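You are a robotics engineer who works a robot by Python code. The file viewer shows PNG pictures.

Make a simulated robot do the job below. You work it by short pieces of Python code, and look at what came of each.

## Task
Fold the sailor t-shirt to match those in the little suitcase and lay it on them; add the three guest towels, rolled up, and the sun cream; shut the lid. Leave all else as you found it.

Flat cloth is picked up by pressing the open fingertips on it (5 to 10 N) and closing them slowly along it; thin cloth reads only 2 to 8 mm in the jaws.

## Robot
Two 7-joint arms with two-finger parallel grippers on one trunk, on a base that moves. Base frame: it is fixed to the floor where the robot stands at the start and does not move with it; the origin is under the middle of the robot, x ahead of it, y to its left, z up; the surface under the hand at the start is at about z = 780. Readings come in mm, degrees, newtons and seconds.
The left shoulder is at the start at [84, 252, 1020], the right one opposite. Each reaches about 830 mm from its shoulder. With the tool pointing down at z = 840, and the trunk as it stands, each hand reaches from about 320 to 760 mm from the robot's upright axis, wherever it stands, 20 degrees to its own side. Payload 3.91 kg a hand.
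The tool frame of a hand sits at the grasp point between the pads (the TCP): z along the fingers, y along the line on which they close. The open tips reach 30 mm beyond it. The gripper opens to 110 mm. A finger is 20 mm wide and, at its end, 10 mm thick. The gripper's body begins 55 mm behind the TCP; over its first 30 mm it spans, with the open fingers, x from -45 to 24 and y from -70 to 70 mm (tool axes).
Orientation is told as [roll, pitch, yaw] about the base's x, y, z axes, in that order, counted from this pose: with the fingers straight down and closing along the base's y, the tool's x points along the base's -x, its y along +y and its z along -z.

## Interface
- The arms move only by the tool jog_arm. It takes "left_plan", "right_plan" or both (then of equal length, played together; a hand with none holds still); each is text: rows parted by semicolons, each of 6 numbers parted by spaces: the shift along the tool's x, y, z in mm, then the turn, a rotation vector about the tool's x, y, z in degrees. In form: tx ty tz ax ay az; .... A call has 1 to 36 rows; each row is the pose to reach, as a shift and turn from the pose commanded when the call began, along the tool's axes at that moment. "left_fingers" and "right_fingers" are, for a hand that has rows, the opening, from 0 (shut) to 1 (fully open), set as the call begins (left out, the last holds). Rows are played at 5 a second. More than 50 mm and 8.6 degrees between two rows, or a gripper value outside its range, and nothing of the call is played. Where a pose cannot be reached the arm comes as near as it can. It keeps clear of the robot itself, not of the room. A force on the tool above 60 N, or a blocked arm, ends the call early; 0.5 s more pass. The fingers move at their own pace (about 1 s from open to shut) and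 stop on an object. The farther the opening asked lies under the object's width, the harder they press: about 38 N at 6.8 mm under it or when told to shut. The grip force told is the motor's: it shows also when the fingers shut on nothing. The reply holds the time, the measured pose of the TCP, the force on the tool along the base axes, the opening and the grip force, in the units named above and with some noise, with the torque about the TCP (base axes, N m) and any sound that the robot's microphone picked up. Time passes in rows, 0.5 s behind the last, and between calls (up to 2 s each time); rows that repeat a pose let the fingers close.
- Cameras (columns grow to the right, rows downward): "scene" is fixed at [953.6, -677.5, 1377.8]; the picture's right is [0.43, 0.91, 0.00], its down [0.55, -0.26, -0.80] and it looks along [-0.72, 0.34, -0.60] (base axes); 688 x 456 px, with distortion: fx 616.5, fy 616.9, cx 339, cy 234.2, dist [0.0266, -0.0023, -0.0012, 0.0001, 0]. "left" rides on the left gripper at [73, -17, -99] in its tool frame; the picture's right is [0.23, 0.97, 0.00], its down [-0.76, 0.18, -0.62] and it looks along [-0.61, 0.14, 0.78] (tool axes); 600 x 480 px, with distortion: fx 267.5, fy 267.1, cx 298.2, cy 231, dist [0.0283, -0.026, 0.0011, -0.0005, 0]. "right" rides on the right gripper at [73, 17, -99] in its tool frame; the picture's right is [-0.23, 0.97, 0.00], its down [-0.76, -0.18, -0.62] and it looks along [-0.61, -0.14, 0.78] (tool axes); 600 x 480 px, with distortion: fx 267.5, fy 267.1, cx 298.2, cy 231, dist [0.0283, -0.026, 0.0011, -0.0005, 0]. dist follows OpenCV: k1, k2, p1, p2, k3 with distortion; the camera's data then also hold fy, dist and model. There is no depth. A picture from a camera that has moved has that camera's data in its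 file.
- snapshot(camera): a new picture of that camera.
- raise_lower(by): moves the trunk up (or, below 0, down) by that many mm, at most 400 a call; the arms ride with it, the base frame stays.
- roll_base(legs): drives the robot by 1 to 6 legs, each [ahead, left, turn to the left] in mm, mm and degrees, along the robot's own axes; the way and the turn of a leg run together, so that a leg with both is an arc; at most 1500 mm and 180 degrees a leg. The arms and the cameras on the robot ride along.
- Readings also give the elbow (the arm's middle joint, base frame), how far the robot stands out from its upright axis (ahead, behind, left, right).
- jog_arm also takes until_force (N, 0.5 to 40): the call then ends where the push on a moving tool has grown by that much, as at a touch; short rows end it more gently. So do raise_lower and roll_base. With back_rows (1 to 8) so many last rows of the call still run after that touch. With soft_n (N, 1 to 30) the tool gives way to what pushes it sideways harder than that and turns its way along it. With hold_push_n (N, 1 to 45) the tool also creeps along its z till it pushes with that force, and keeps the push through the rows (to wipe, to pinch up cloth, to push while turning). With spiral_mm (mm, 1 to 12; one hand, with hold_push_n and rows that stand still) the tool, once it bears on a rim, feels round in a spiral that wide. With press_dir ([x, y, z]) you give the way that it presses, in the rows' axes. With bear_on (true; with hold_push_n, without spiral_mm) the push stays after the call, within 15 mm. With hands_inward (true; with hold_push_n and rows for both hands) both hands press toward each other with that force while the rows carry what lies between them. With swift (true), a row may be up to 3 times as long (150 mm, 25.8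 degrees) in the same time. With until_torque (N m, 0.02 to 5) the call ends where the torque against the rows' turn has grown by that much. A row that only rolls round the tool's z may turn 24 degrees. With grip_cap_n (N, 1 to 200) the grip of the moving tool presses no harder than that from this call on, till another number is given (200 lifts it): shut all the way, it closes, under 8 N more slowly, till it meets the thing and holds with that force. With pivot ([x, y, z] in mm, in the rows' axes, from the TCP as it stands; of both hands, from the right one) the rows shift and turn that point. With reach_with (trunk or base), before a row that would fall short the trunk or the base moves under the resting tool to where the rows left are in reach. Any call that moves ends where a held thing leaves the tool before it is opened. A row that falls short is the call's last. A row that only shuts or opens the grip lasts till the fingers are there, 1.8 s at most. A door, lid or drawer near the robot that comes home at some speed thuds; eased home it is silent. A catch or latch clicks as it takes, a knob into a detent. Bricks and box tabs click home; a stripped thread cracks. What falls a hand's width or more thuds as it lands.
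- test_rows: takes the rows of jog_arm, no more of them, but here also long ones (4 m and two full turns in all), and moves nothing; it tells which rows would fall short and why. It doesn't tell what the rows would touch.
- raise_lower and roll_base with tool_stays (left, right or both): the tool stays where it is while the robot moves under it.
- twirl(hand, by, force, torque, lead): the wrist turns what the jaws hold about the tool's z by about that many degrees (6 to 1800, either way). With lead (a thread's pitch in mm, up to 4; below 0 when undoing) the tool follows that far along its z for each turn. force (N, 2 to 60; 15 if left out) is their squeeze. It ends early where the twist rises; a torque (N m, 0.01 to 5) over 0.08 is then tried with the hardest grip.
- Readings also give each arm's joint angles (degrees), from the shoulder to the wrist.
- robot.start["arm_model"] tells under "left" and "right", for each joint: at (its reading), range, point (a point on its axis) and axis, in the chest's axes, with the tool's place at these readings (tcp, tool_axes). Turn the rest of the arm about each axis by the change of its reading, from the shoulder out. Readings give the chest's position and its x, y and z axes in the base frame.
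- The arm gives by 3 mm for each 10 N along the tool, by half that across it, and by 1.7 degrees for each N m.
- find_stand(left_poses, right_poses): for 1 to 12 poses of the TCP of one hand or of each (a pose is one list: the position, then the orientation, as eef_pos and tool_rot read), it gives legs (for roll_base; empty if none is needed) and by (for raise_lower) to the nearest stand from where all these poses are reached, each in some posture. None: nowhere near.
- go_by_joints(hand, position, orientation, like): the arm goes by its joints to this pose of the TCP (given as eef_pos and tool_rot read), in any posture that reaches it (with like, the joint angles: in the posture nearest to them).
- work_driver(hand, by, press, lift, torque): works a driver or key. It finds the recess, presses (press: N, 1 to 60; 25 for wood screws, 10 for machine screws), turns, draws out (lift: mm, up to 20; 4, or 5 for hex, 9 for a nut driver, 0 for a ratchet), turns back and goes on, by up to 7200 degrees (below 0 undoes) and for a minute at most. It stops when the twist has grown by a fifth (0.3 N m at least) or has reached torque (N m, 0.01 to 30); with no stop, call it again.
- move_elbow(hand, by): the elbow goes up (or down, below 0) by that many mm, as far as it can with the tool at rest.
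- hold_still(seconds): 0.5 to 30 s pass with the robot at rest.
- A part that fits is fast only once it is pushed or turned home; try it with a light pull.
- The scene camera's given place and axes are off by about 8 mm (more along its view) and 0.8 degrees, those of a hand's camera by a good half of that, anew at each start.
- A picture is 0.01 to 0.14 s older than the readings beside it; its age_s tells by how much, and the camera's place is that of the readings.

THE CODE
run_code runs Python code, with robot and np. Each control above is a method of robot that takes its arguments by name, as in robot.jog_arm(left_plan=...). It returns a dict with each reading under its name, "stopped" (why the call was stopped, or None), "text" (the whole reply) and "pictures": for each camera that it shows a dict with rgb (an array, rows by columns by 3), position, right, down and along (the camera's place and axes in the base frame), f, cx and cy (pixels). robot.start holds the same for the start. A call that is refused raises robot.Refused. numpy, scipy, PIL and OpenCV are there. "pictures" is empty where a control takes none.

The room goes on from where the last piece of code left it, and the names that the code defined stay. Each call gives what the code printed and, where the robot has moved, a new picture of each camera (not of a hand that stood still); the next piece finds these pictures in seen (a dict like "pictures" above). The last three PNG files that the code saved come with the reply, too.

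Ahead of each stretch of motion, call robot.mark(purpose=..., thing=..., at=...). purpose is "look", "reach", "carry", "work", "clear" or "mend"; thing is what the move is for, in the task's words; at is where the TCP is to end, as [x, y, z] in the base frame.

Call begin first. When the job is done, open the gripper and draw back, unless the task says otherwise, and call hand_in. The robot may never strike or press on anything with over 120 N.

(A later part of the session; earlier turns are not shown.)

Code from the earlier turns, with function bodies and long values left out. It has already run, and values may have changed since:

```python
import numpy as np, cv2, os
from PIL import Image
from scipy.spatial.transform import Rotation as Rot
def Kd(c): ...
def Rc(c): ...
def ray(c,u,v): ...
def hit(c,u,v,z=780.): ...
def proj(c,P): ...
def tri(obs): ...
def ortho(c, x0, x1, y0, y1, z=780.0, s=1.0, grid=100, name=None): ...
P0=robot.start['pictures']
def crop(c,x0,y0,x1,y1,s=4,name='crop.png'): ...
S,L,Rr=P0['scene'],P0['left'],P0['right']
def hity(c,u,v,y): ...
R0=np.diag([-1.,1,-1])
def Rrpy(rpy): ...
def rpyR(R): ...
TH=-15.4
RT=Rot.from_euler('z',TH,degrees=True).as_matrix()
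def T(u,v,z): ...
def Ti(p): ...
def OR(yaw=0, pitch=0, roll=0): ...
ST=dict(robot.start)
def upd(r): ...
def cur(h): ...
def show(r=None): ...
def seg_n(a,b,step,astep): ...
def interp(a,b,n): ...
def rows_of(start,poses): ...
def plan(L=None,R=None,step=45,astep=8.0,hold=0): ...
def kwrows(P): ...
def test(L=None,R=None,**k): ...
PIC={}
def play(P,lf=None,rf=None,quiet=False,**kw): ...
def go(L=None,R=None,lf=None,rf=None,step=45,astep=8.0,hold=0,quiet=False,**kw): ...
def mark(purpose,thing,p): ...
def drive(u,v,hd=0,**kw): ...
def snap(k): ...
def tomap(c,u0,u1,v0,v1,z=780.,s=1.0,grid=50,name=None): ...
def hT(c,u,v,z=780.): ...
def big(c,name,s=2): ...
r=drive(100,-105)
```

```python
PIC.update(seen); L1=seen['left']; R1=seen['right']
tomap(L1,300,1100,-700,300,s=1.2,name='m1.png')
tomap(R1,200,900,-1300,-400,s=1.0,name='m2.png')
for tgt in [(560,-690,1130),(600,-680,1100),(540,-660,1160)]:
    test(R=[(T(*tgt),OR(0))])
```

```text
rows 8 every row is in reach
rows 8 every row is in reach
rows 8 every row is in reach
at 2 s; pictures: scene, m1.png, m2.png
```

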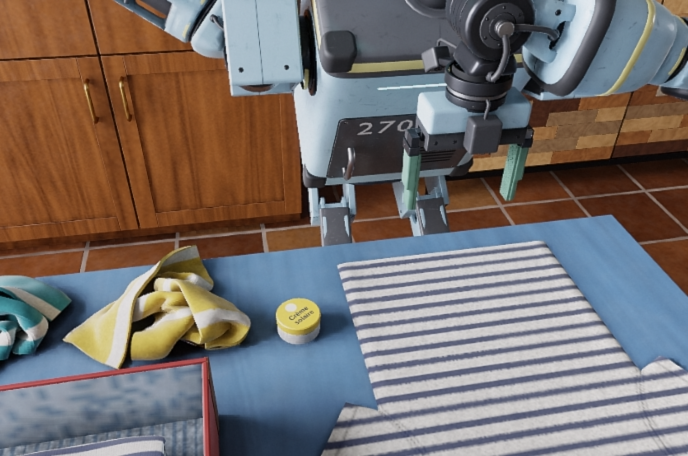

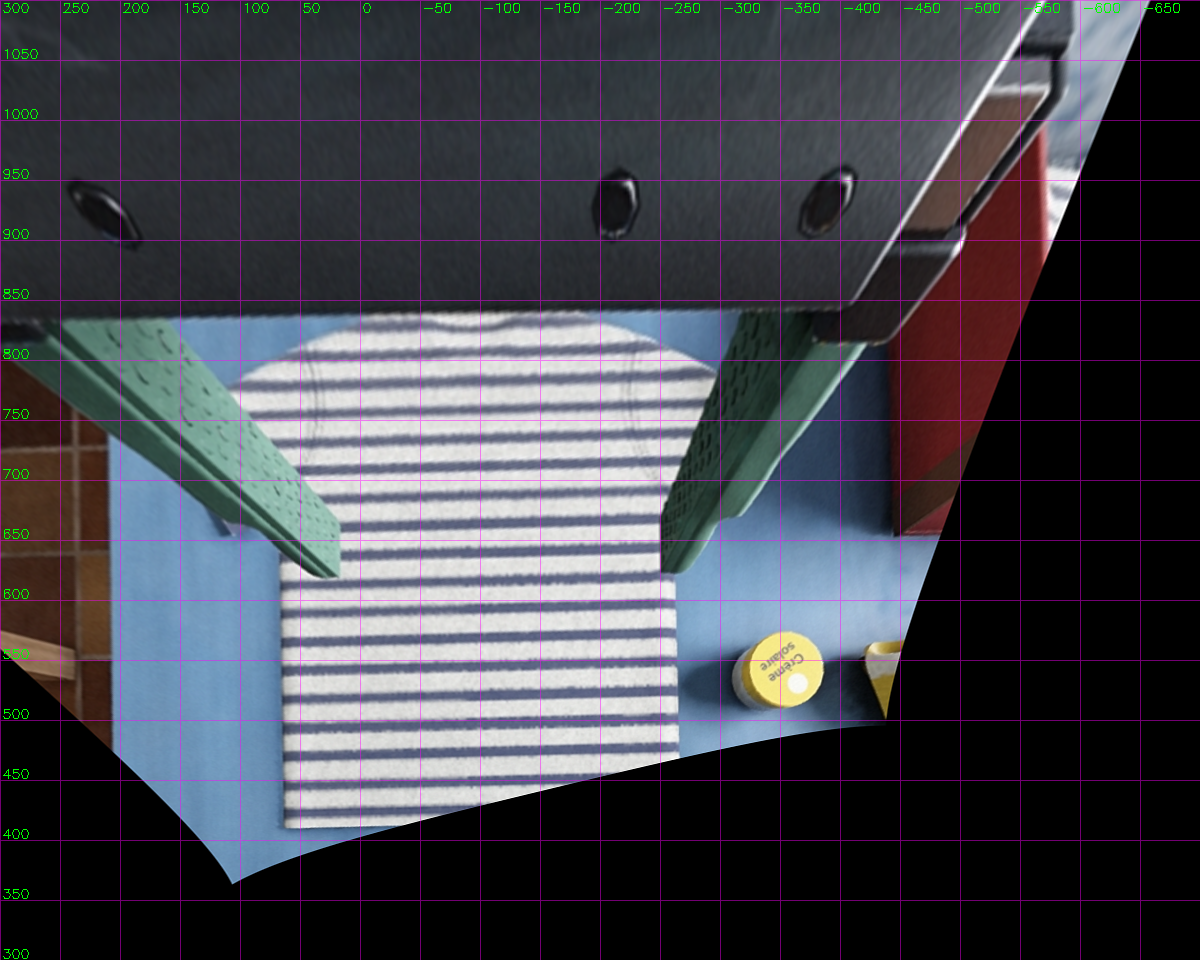

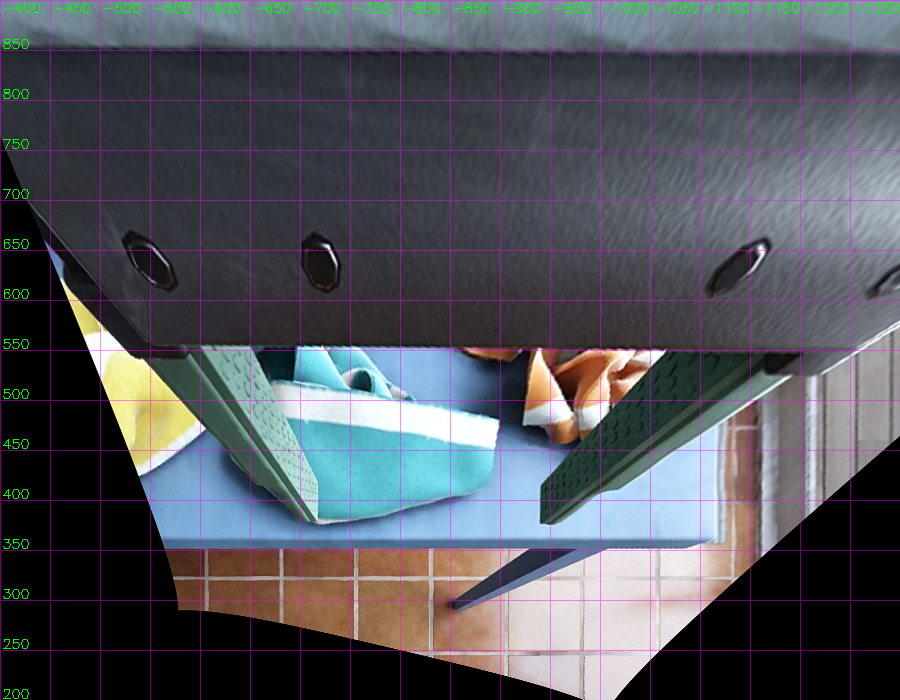

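```python
mark('look','shirts in the little suitcase',T(600,-640,1100))
r=go(R=[(T(600,-640,1100),OR(0))])
R2=PIC['right']; big(R2,'b1.png')
tomap(R2,450,1100,-1150,-250,s=1.4,name='m2.png')
```

```text
| right joints allow a turn about the tool's z of: [0.0, -350.0]
l uvz [ 531.4 -142.2  995.4] zaxis [-0.01 -0.   -1.  ] yaxis [-0.01  1.    0.  ] F [0.1 0.1 0. ] open 110.2 gf 0.1 q [139, 6, -77, 93, 106, -103, 91] elb [ 505.  155. 1108.]
r uvz [ 600.3 -639.5 1100. ] zaxis [ 0. -0. -1.] yaxis [-0.  1. -0.] F [ 0.3 -0.2 -0.2] open 110.2 gf 0.1 q [14, 144, 2, 65, -35, 91, 166] elb [ 305. -552. 1260.]
t 4.2 base uv [  99. -104.] hd 0.1 chest [ 166. -102. 1032.] travel [-281.0, 234.0] out [550.0, 320.0, 320.0, 610.0]
at 4 s; pictures: scene, right, b1.png, m2.png
```

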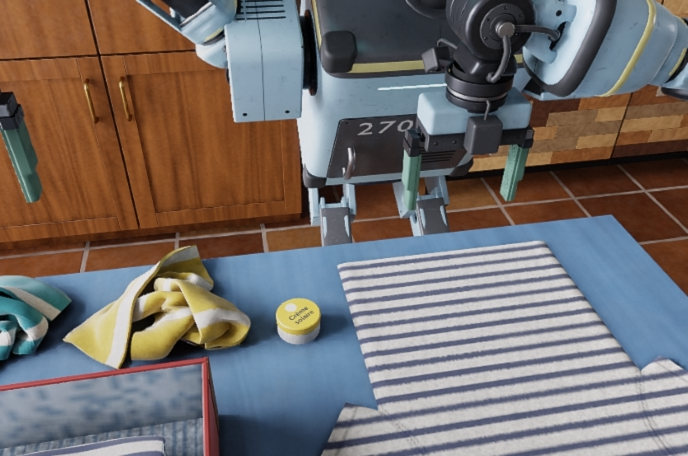

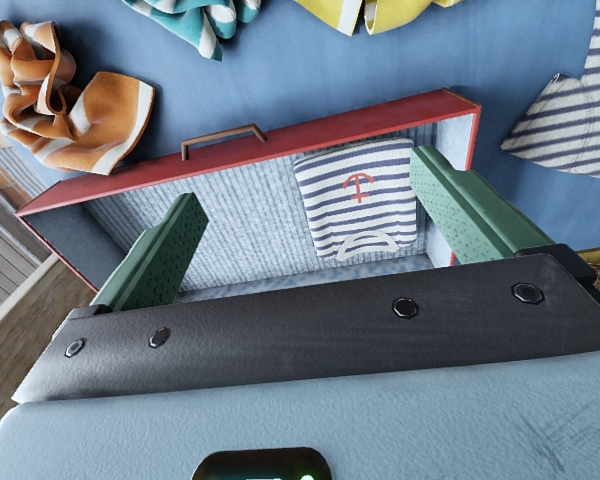

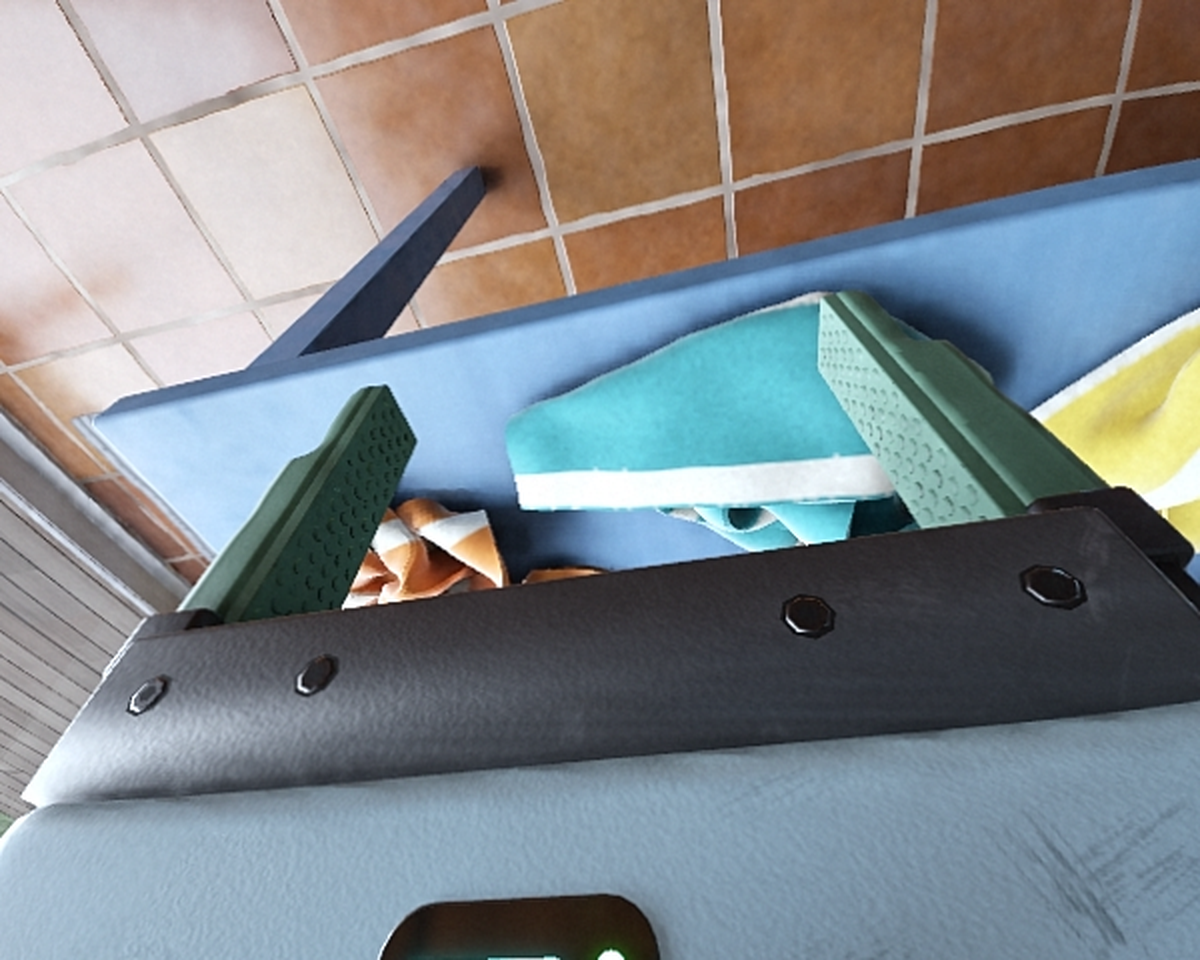

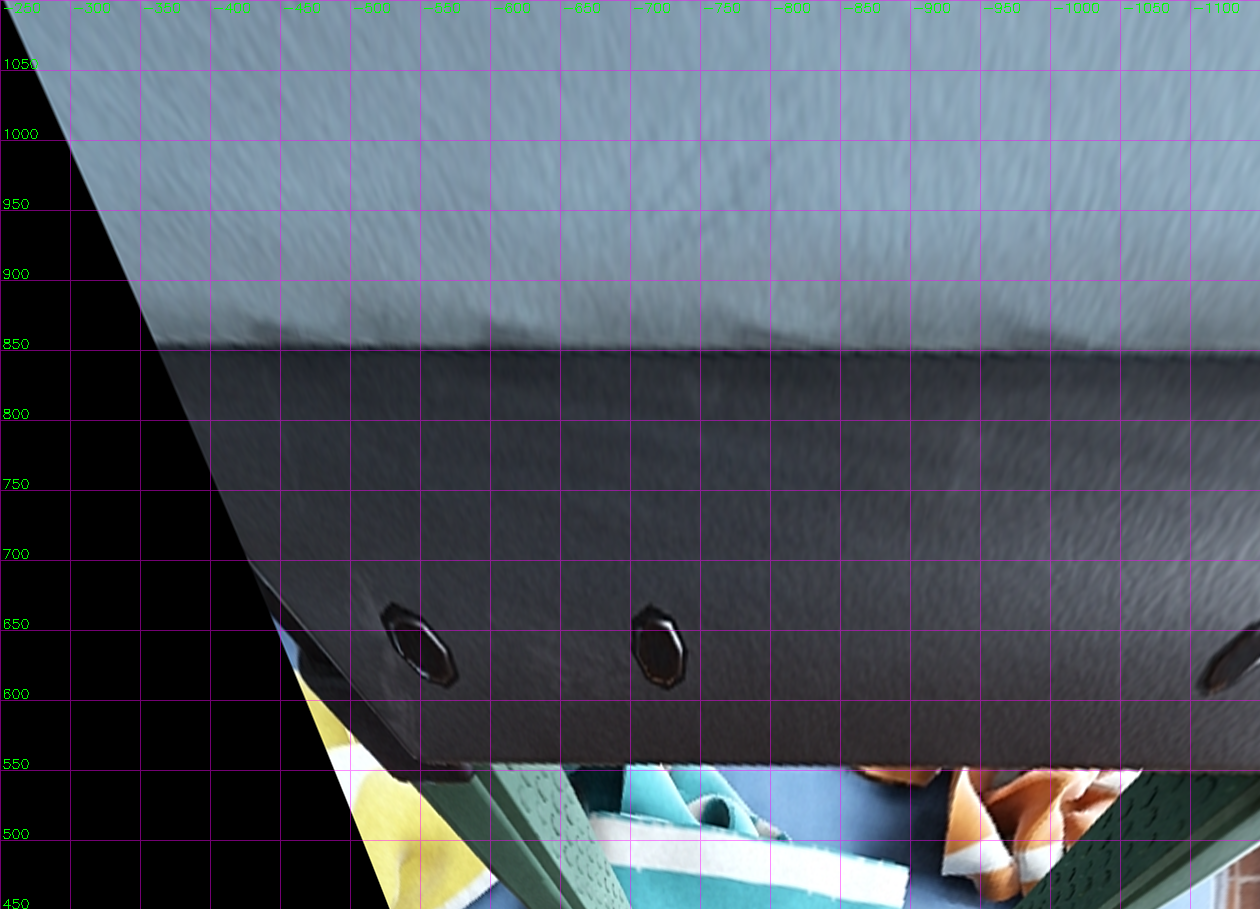

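```python
R2=snap('right'); print(R2['position'])
crop(R2,270,70,510,300,5,'b1.png')
tomap(R2,450,1100,-1150,-250,s=1.4,name='m2.png')
crop(S,0,340,240,456,5,'c1.png')
```

```text
[ 342.7 -739.4 1198.2]
at 4 s; pictures: b1.png, m2.png, c1.png
```

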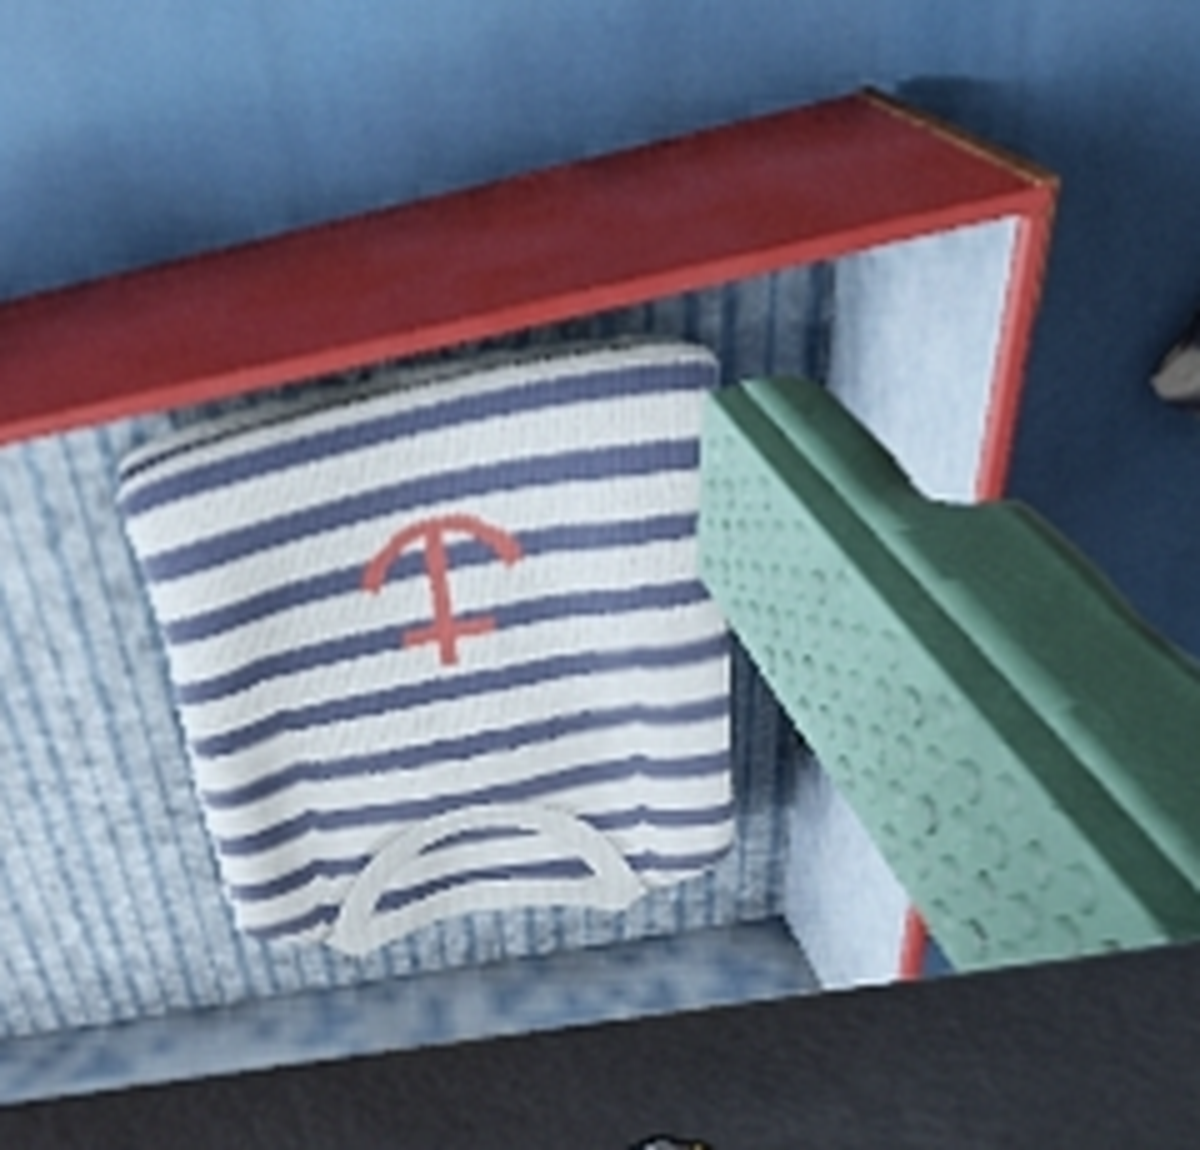

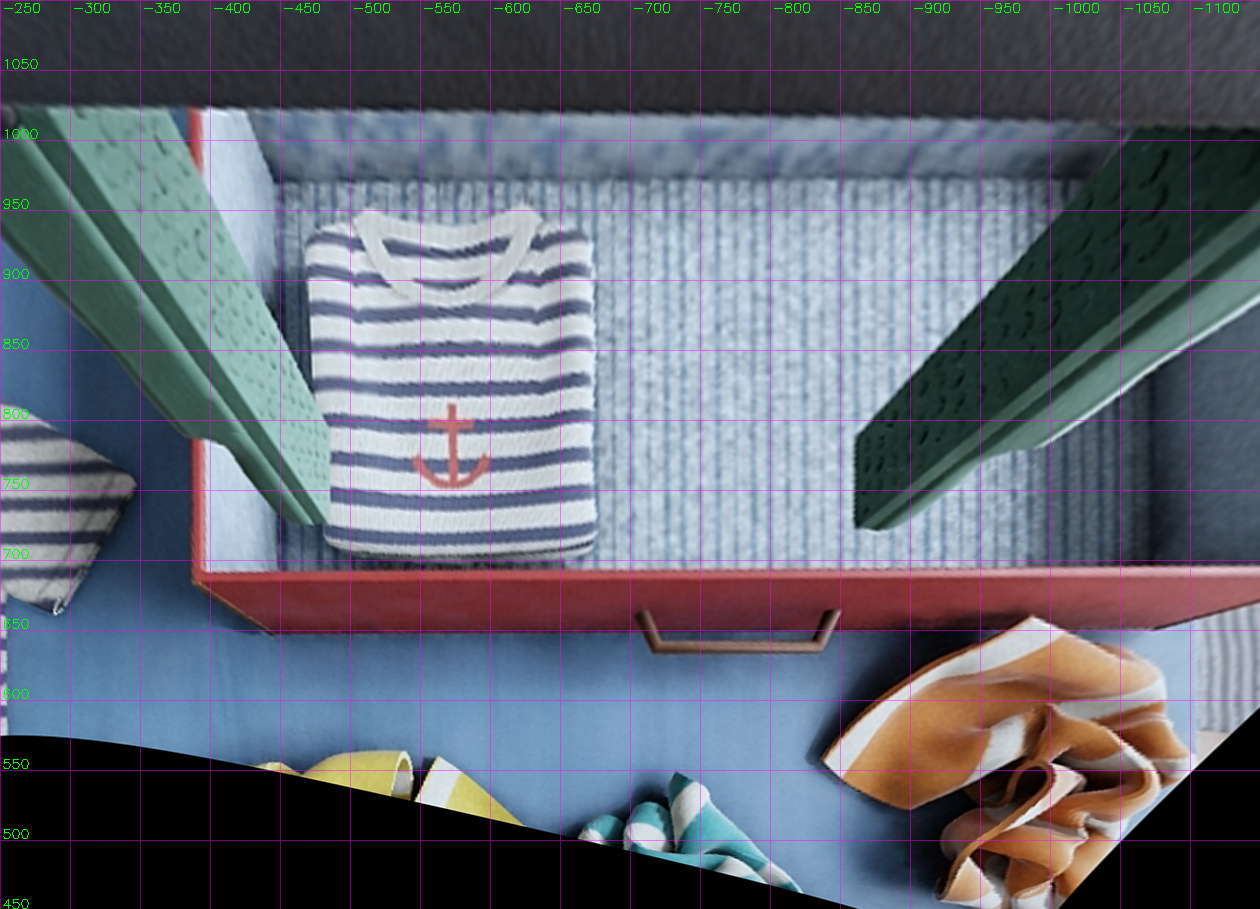

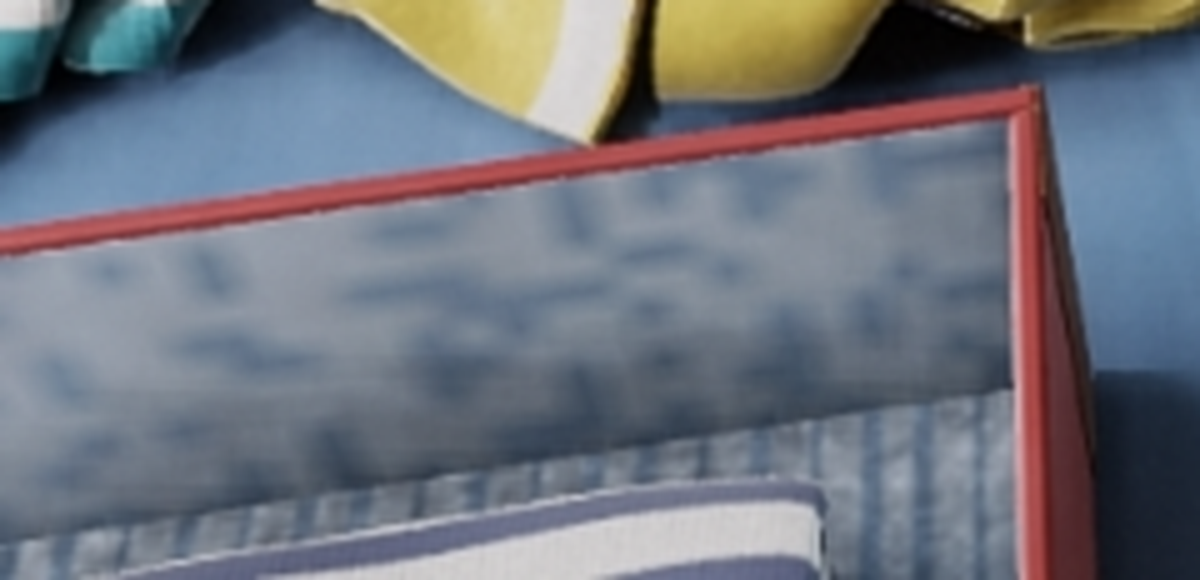

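```python
def tool_overlay(c,h,st,name,box=(150,120,500,300),s=4):
    p=np.array(st[h+'_eef_pos']);R=Rrpy(st[h+'_tool_rot']);o=st[h+'_opening']/2
    im=np.array(Image.fromarray(c['rgb'][box[1]:box[3],box[0]:box[2]]).resize(((box[2]-box[0])*s,(box[3]-box[1])*s),Image.LANCZOS))
    for sy in (-1,1):
        for x in (-10,10):
            for y in (o,o+10):
                for z in (30,):
                    q=proj(c,p+R@np.array([x,sy*y,z]))[0]
                    cv2.circle(im,(int((q[0]+.5-box[0])*s),int((q[1]+.5-box[1])*s)),3,(255,0,0),-1)
    Image.fromarray(im).save(name)
tool_overlay(L,'left',robot.start,'c1.png'); tool_overlay(Rr,'right',robot.start,'c2.png')
crop(R2,480,0,600,200,6,'c3.png')
for c,h in ((L,'left'),(Rr,'right')):
    p=np.array(robot.start[h+'_eef_pos']);R=Rrpy(robot.start[h+'_tool_rot'])
    print(h,(R.T@(c['position']-p)).round(1),(Rc(c)@R).round(3))
```

```text
left [ 74.  -18.1 -98.4] [[ 0.226  0.974  0.001]
 [-0.762  0.177 -0.623]
 [-0.607  0.14   0.782]]
right [ 73.1  18.  -98.2] [[-0.228  0.974  0.002]
 [-0.761 -0.177 -0.624]
 [-0.607 -0.144  0.781]]
at 4 s; pictures: c1.png, c2.png, c3.png
```

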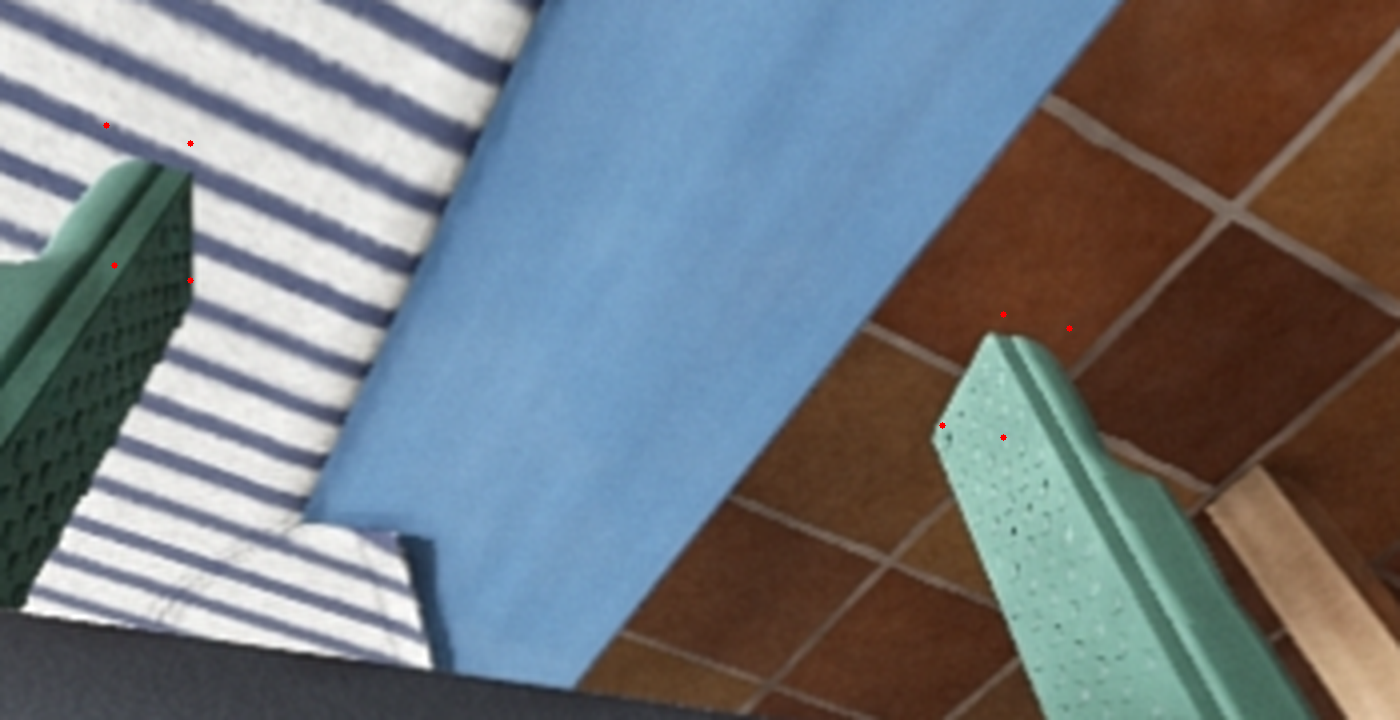

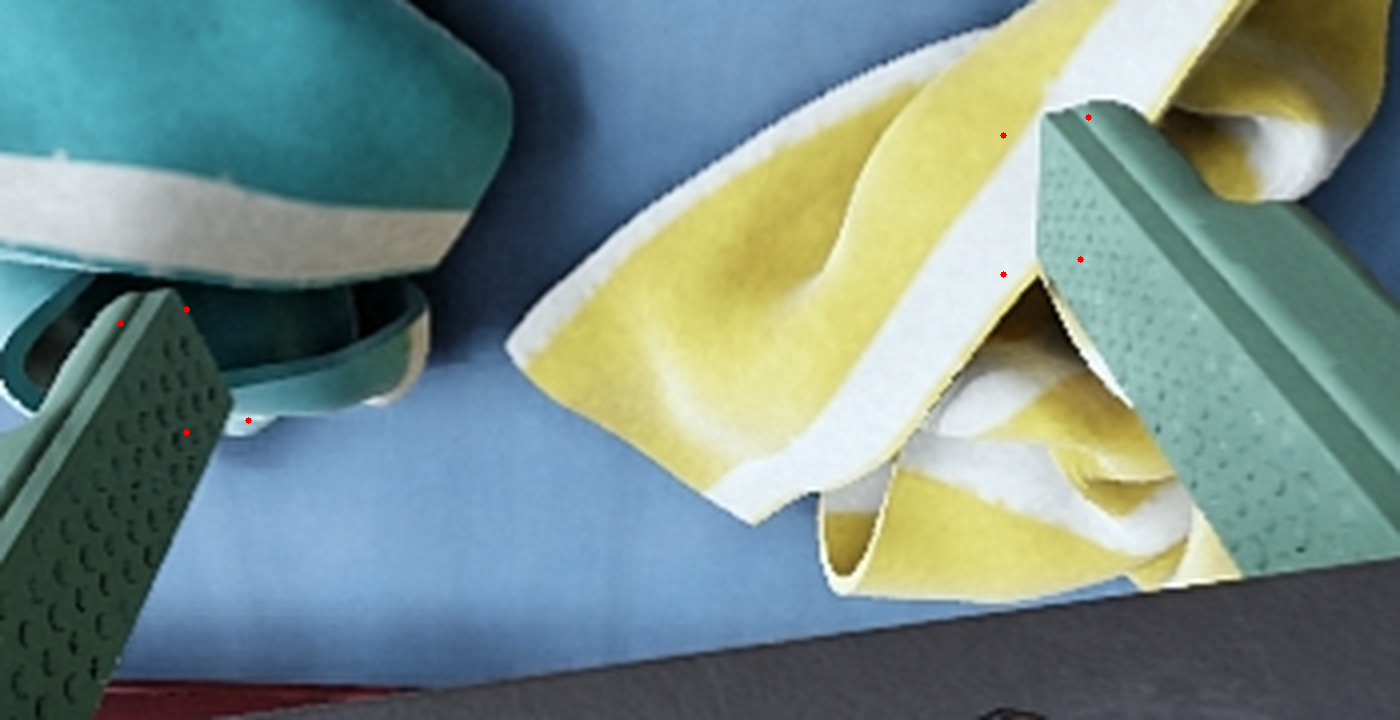

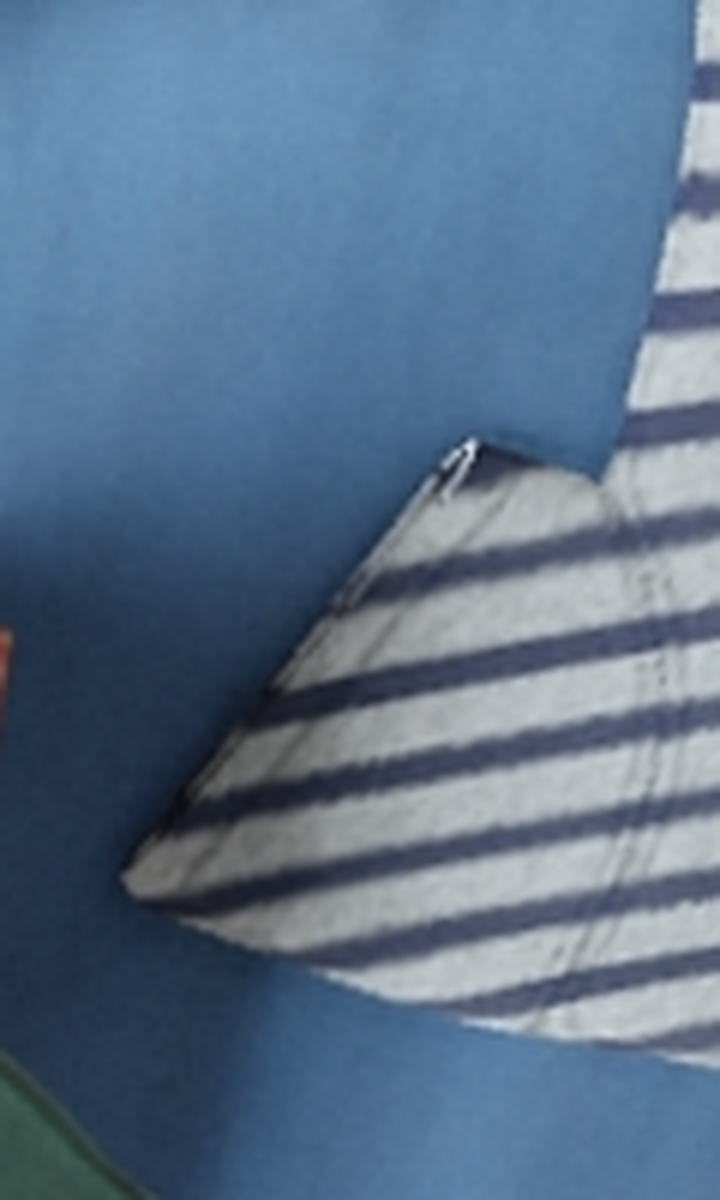

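```python
def patches(lst,name,r=12,s=8,cols=7):
    tiles=[]
    for i,(c,u,v) in enumerate(lst):
        M=np.array([[s,0,(r-u)*s],[0,s,(r-v)*s]],float)
        t=cv2.warpAffine(np.ascontiguousarray(c['rgb']),M,(2*r*s,2*r*s),flags=cv2.INTER_CUBIC)
        for k in range(-10,11,5):
            cv2.line(t,((r+k)*s,0),((r+k)*s,6),(255,0,0),1);cv2.line(t,(0,(r+k)*s),(6,(r+k)*s),(255,0,0),1)
        cv2.drawMarker(t,(r*s,r*s),(255,0,0),cv2.MARKER_CROSS,14,1)
        cv2.putText(t,f'{i}',(8,24),0,0.6,(0,255,0),2); tiles.append(t)
    while len(tiles)%cols: tiles.append(np.zeros_like(tiles[0]))
    Image.fromarray(np.vstack([np.hstack(tiles[i:i+cols]) for i in range(0,len(tiles),cols)])).save(name)
F={'tabcorner':[(S,611.5,215),(L,438,107)],
'hemL':[(S,543,240.5),(L,299.5,91),(L1,539,32)],
'pitL':[(S,640,371),(L,226,250)],
'pitR':[(S,377,409),(R2,580,80)],
'slvR':[(S,346,403),(R2,558,73)],
'dot':[(S,290.5,307),(L1,79,51)],
'caseTop':[(S,208,357),(R2,481,106)],
'caseBot':[(L1,32,150),(R2,443,87)],
'yel1':[(S,63,341),(Rr,277,207)],
'yel2':[(S,119,368),(Rr,339,250.5),(R2,351,36)],
'yel3':[(S,196,246),(Rr,521,45)],
'or1':[(Rr,109,242),(R2,155,89)],
'or2':[(Rr,38,217),(R2,100,71)],
'or3':[(Rr,33,310),(R2,107,174)],
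'stack':[(S,164,438),(R2,413,141)],
'anch':[(R2,358,175)],
}
lst=[o for v in F.values() for o in v]
i=0
for k,v in F.items(): print(k,list(range(i,i+len(v)))); i+=len(v)
patches(lst,'c1.png')
```

```text
tabcorner [0, 1]
hemL [2, 3, 4]
pitL [5, 6]
pitR [7, 8]
slvR [9, 10]
dot [11, 12]
caseTop [13, 14]
caseBot [15, 16]
yel1 [17, 18]
yel2 [19, 20, 21]
yel3 [22, 23]
or1 [24, 25]
or2 [26, 27]
or3 [28, 29]
stack [30, 31]
anch [32]
at 4 s; pictures: c1.png
```

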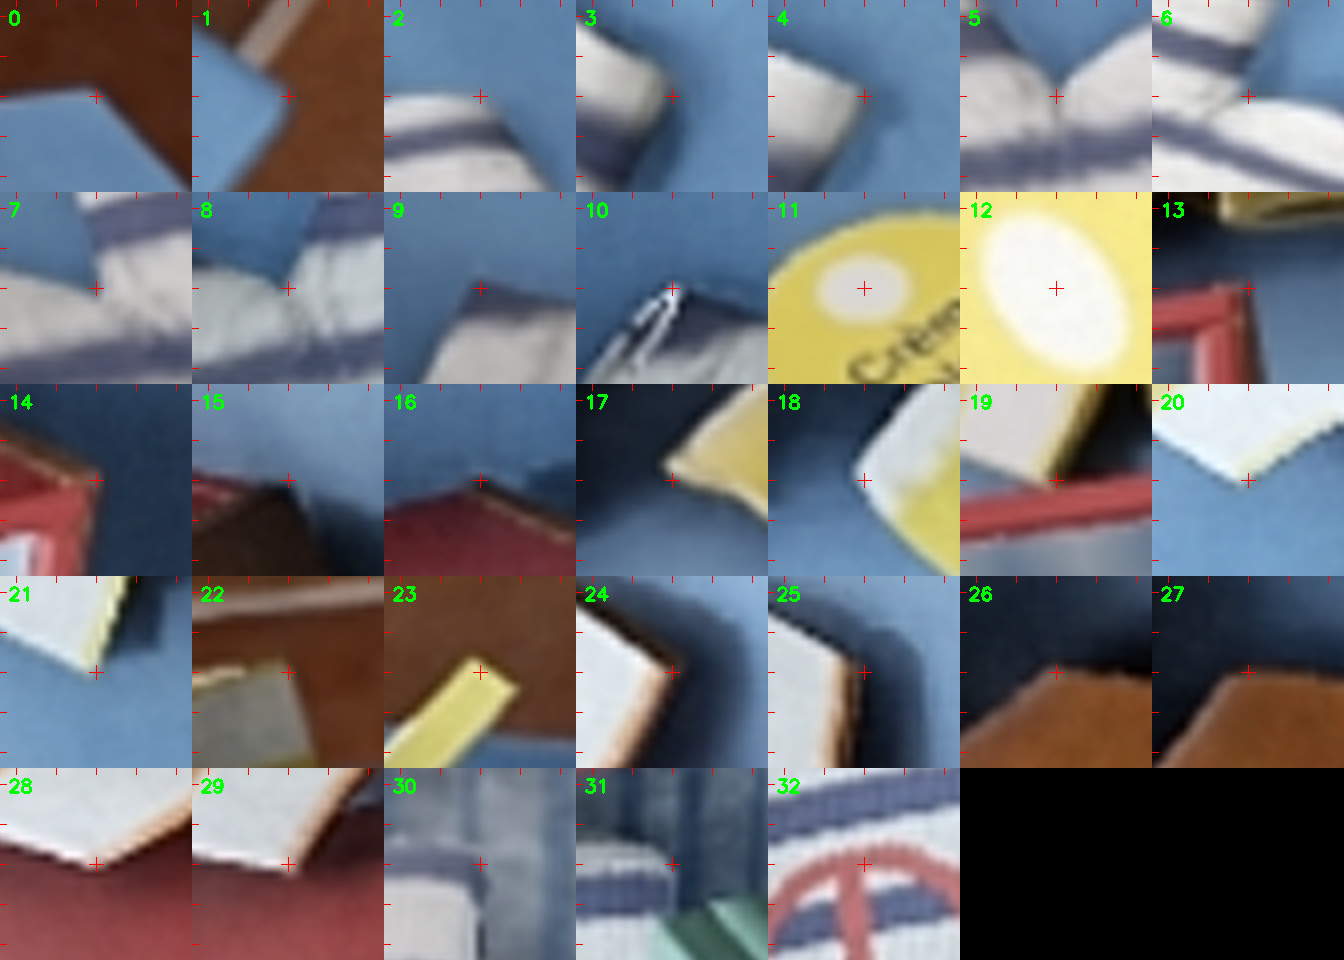

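```python
from scipy.optimize import least_squares
F={'tabcorner':[(S,611.3,214.2),(L,438,106.8)],
'hemL':[(S,543,240.5),(L,299.5,90),(L1,539,31.3)],
'pitL':[(S,640.2,370.5),(L,225,250.2)],
'pitR':[(S,377.2,410.5),(R2,580,80)],
'slvR':[(S,345.5,402.2),(R2,558.6,72.7)],
'dot':[(S,290.5,307.2),(L1,78.8,51.2)],
'caseTop':[(S,207.6,356.7),(R2,481.3,105.3)],
'caseBot':[(L1,32.5,150.4),(R2,442.7,87)],
'yel1':[(S,62.3,339),(Rr,275.7,206)],
'yel2':[(S,117.3,368.5),(Rr,338.5,251.3),(R2,350.8,36.6)],
'yel3':[(S,195.3,244.6),(Rr,522.5,45)],
'or1':[(Rr,110,241),(R2,154.5,87.5)],
'or2':[(Rr,37.5,216.7),(R2,98.5,71.2)],
'or3':[(Rr,33,310.5),(R2,107.4,175.1)],
'stack':[(S,164.3,439.6),(R2,413.2,142.2)],
}
for c,k in ((S,'scene'),(L,'left'),(L1,'left'),(Rr,'right'),(R1,'right'),(R2,'right')): c['cam']=k
def corr(c,x):
    d=dict(c); R=Rc(c); Rn=Rot.from_rotvec(x[3:],degrees=True).as_matrix()@R
    d['position']=np.array(c['position'])+R.T@x[:3]; d['right'],d['down'],d['along']=Rn; return d
def cz(u,v): return (u/4+150-.5,v/4+120-.5)
FING=[(L,'left',(1,-1),cz(192,173)),(L,'left',(-1,-1),cz(192,297)),(L,'left',(1,1),cz(990,335)),(L,'left',(-1,1),cz(932,438)),
(Rr,'right',(1,-1),cz(176,290)),(Rr,'right',(-1,-1),cz(233,397)),(Rr,'right',(1,1),cz(1042,117)),(Rr,'right',(-1,1),cz(1038,243))]
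keys=list(F); X0=np.array([tri(F[k])[0] for k in keys])
ZP={'tabcorner':0,'caseBot':0,'hemL':3,'pitL':3,'pitR':3}
def res(x):
    C={'scene':x[:6],'left':x[6:12],'right':x[12:18]}; w,zt,zt0=x[18:21]; X=x[21:].reshape(-1,3); r=[]
    for k,P in zip(keys,X):
        for c,u,v in F[k]: r+=list((proj(corr(c,C[c['cam']]),P)[0]-[u,v])/1.5)
        if k in ZP: r.append((P[2]-zt0-ZP[k])/1.5)
    for c,h,(sx,sy),uv in FING:
        P=np.array(robot.start[h+'_eef_pos'])+Rrpy(robot.start[h+'_tool_rot'])@np.array([sx*w,sy*55.1,zt])
        r+=list((proj(corr(c,C[h]),P)[0]-uv)/1.0)
    r+=list(x[:3]/6)+list(x[3:6]/0.6)+list(x[6:9]/3)+list(x[9:12]/0.35)+list(x[12:15]/3)+list(x[15:18]/0.35)+[(zt-29.5)/0.7,(zt0-780)/4]
    return np.array(r)
sol=least_squares(res,np.r_[np.zeros(18),9,30,780,X0.ravel()])
x=sol.x; CAL={'scene':x[:6],'left':x[6:12],'right':x[12:18]}
print({k:v.round(2) for k,v in CAL.items()},x[18:21],sol.cost,np.abs(sol.fun).max())
for k,P in zip(keys,x[21:].reshape(-1,3)): print(k,Ti(P).round(1))
def cal(c,k=None): 
    k=k or c['cam']; d=corr(c,CAL[k]); d['cam']=k; return d
def snap(k):
    r=robot.snapshot(camera=k); c=cal(r['pictures'][k],k); PIC[k]=c; return c
Sc,Lc,L1c,Rc0,R1c,R2c=[cal(c) for c in (S,L,L1,Rr,R1,R2)]
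zs=Ti(x[21:].reshape(-1,3)[-1])[2]
a=tomap(Sc,380,900,-400,200,z=783,s=1.2); b=tomap(L1c,380,900,-400,200,z=783,s=1.2)
Image.fromarray(np.hstack([a,b])).save('m1.png')
tomap(R2c,620,1000,-750,-250,z=zs,s=2.2,name='m2.png',grid=20)
```

```text
{'scene': array([ 7.52, -1.54, -7.64,  0.55, -0.51,  0.31]), 'left': array([ 1.4 , -1.02, -3.14, -0.3 ,  0.25, -0.22]), 'right': array([-0.47,  2.43,  7.54, -0.06,  0.14,  0.8 ])} [  8.99835216  29.30883639 775.90497737] 24.865220195264534 2.512467528307496
tabcorner [350.9 210.9 775.8]
hemL [407.3  65.6 779.2]
pitL [668.6  72.6 778. ]
pitR [ 675.1 -266.1  778.9]
slvR [ 659.6 -301.2  781.6]
dot [ 519.1 -348.3  807.9]
caseTop [ 648.3 -449.7  877.5]
caseBot [ 649.3 -450.   776. ]
yel1 [ 504.5 -644.9  786. ]
yel2 [ 565.2 -569.9  785.5]
yel3 [ 354.  -476.   799.9]
or1 [ 563.2 -837.6  789.8]
or2 [ 528.8 -899.1  794. ]
or3 [ 652.3 -948.8  829.2]
stack [ 701.4 -501.   818.8]
at 4 s; pictures: m1.png, m2.png
```

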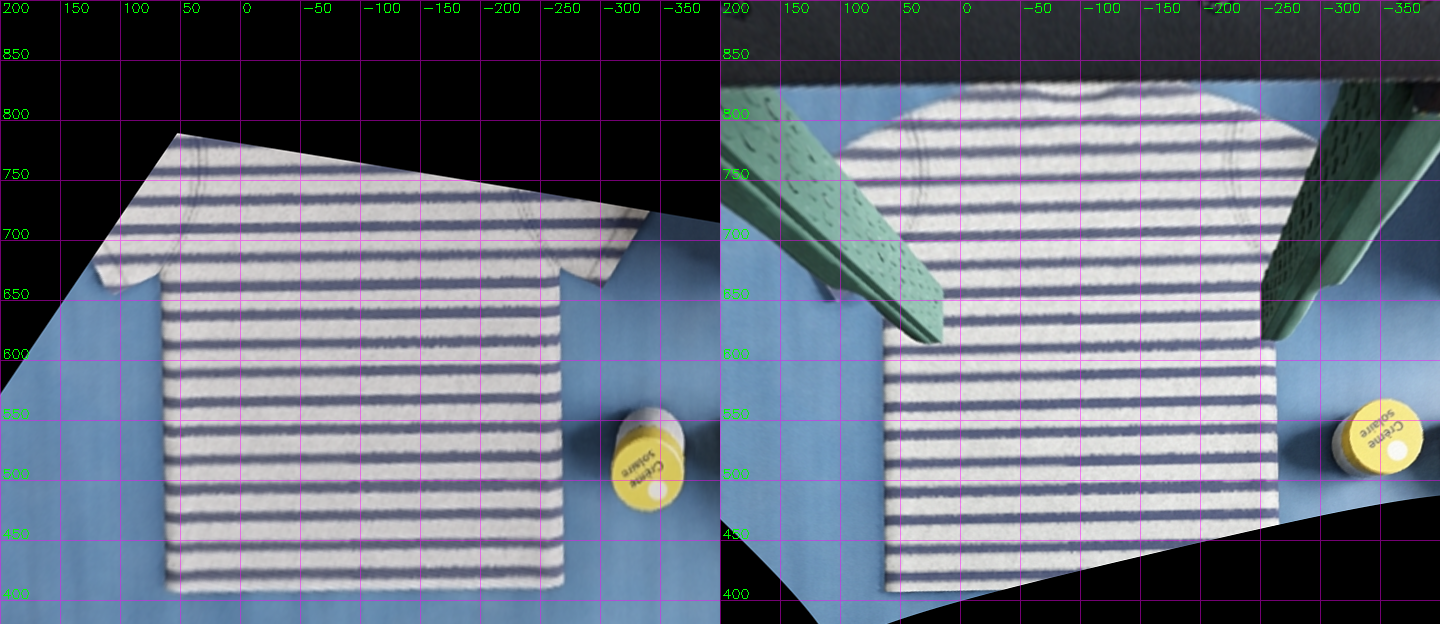

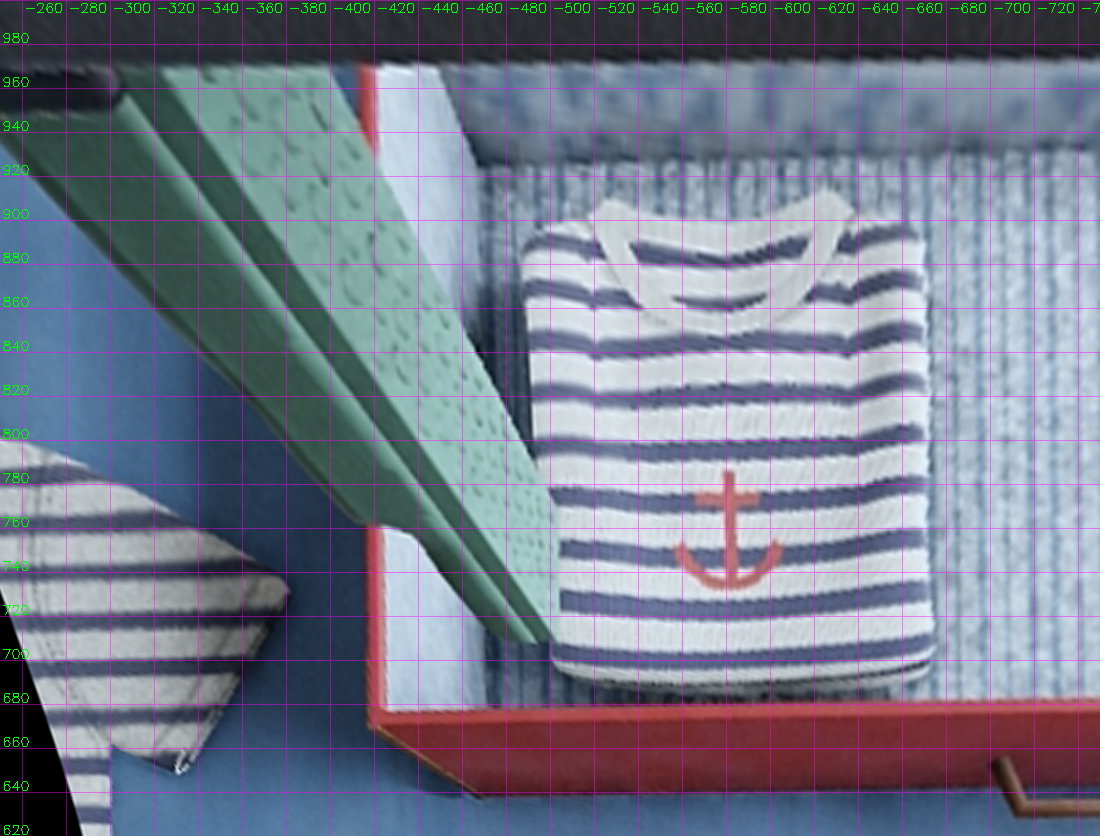

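```python
AM=robot.start['arm_model']
def chest(st=None):
    st=st or ST
    A=np.array(st['chest axes'],float).T; u,s,vt=np.linalg.svd(A)
    return np.array(st['chest position'],float),u@vt
def fk(h,q,ch=None,pts=False):
    m=AM[h]; R=np.eye(3); t=np.zeros(3); P=[];Ax=[]
    for i in range(7):
        a=np.array(m['axis'][i]);a=a/np.linalg.norm(a);p=np.array(m['point'][i])
        P.append(R@p+t);Ax.append(R@a)
        Ri=Rot.from_rotvec(a*np.radians(q[i]-m['at'][i])).as_matrix()
        t=R@(p-Ri@p)+t; R=R@Ri
    cp,cR=ch or chest()
    pos=cp+cR@(R@np.array(m['tcp'])+t); Rt=cR@R@np.array(m['tool_axes']).T
    if pts: return pos,Rt,cp+np.array(P)@cR.T,np.array(Ax)@cR.T
    return pos,Rt
for h in ('left','right'):
    p,R=fk(h,ST[h+'_joint angles']); print(h,p.round(1),ST[h+'_eef_pos'],rpyR(R).round(1),ST[h+'_tool_rot'])
def ik(h,p,R,q0,ch=None,it=60,mid=0.02):
    q=np.array(q0,float); rg=np.array(AM[h]['range']); lo,hi=rg[:,0]+4,rg[:,1]-4
    for _ in range(it):
        pp,RR,P,A=fk(h,q,ch,True)
        e=np.r_[p-pp,Rot.from_matrix(R@RR.T).as_rotvec()*200]
        if np.linalg.norm(e)<0.3: break
        J=np.vstack([np.cross(A,pp-P).T,A.T*200]); free=np.ones(7,bool)
        for k in range(3):
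            Jf=J*free; dq=np.degrees(Jf.T@np.linalg.solve(Jf@Jf.T+25*np.eye(6),e))
            bad=((q<=lo)&(dq<0))|((q>=hi)&(dq>0))
            if not (bad&free).any(): break
            free&=~bad
        dq*=min(1,15/max(1e-9,np.abs(dq).max())); q=np.clip(q+dq,lo,hi)
    return q,np.linalg.norm(e)
print('sleeve R tip',hT(R2c,500.3,146.5,780),'low',hT(R2c,558.6,72.7,780))
print('L sleeve',hT(Lc,258,254,779),hT(Lc,262,286,779),hT(Lc,250,253,782))
print('hemR',hT(Sc,337.5,264,779),'hemL',hT(Sc,543,240.5,779))
print('shoulder line',[hT(L1c,u,v,780) for u,v in [(167,253),(200,270),(240,284),(280,293),(330,297),(370,294),(405,286)]])
ZT=777; ZG=ZT+30+3
def vc(u): return -101+0.016*(u-407)
def RU(a): return RT@Rot.from_euler('x',a,degrees=True).as_matrix()@RT.T
Lp=[(T(700,110,880),OR(-19)),(T(733,126,ZG),OR(-19)),(T(733,0,ZG+80),OR(-19,8,8)),(T(733,-120,ZG+10),OR(-19,15,20))]
Rp=[(T(440,-300,1000),OR(30)),(T(427,46,ZG+30),OR(45)),(T(427,-10,ZG+35),OR(45,0,15)),(T(427,-65,ZG+10),OR(45,0,35))]
test(L=Lp,R=Rp,step=80,astep=20)
```

```text
left [ 474.3 -278.2  995.4] [474.6, -278.2, 995.4] [ -0.    0.4 -15.1] [0.0, 0.4, -15.1]
right [ 409.2 -775.5 1100.2] [408.9, -775.9, 1100.0] [ -0.1   0.  -15.1] [-0.1, 0.0, -15.2]
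sleeve R tip [ 753.8 -355.4  780. ] low [ 660.1 -300.1  780. ]
L sleeve [648.4 122.3 779. ] [716.5 159.3 779. ] [649.7 109.5 782. ]
hemR [ 407.8 -266.9  779. ] hemL [404.1  64.7 779. ]
shoulder line [array([ 786. , -297.8,  780. ]), array([ 813.9, -246.6,  780. ]), array([ 834.2, -177.8,  780. ]), array([ 842.4, -104.4,  780. ]), array([832.4, -12.3, 780. ]), array([807.2,  56. , 780. ]), array([772.2, 107.6, 780. ])]
rows 14 right hand would fall short: row 2, 3, 4, 5, 6, 7, 8, 9, 10, 11, 12, 13, 14 (row 2: joint 2, 7 at its end (1 is at the shoulder); short by 50.0 mm and 3.0 degrees; another posture of the arm reaches the last pose; with reach_with the robot looks for a place from which the rows are in reach)
at 4 s; pictures: scene
```

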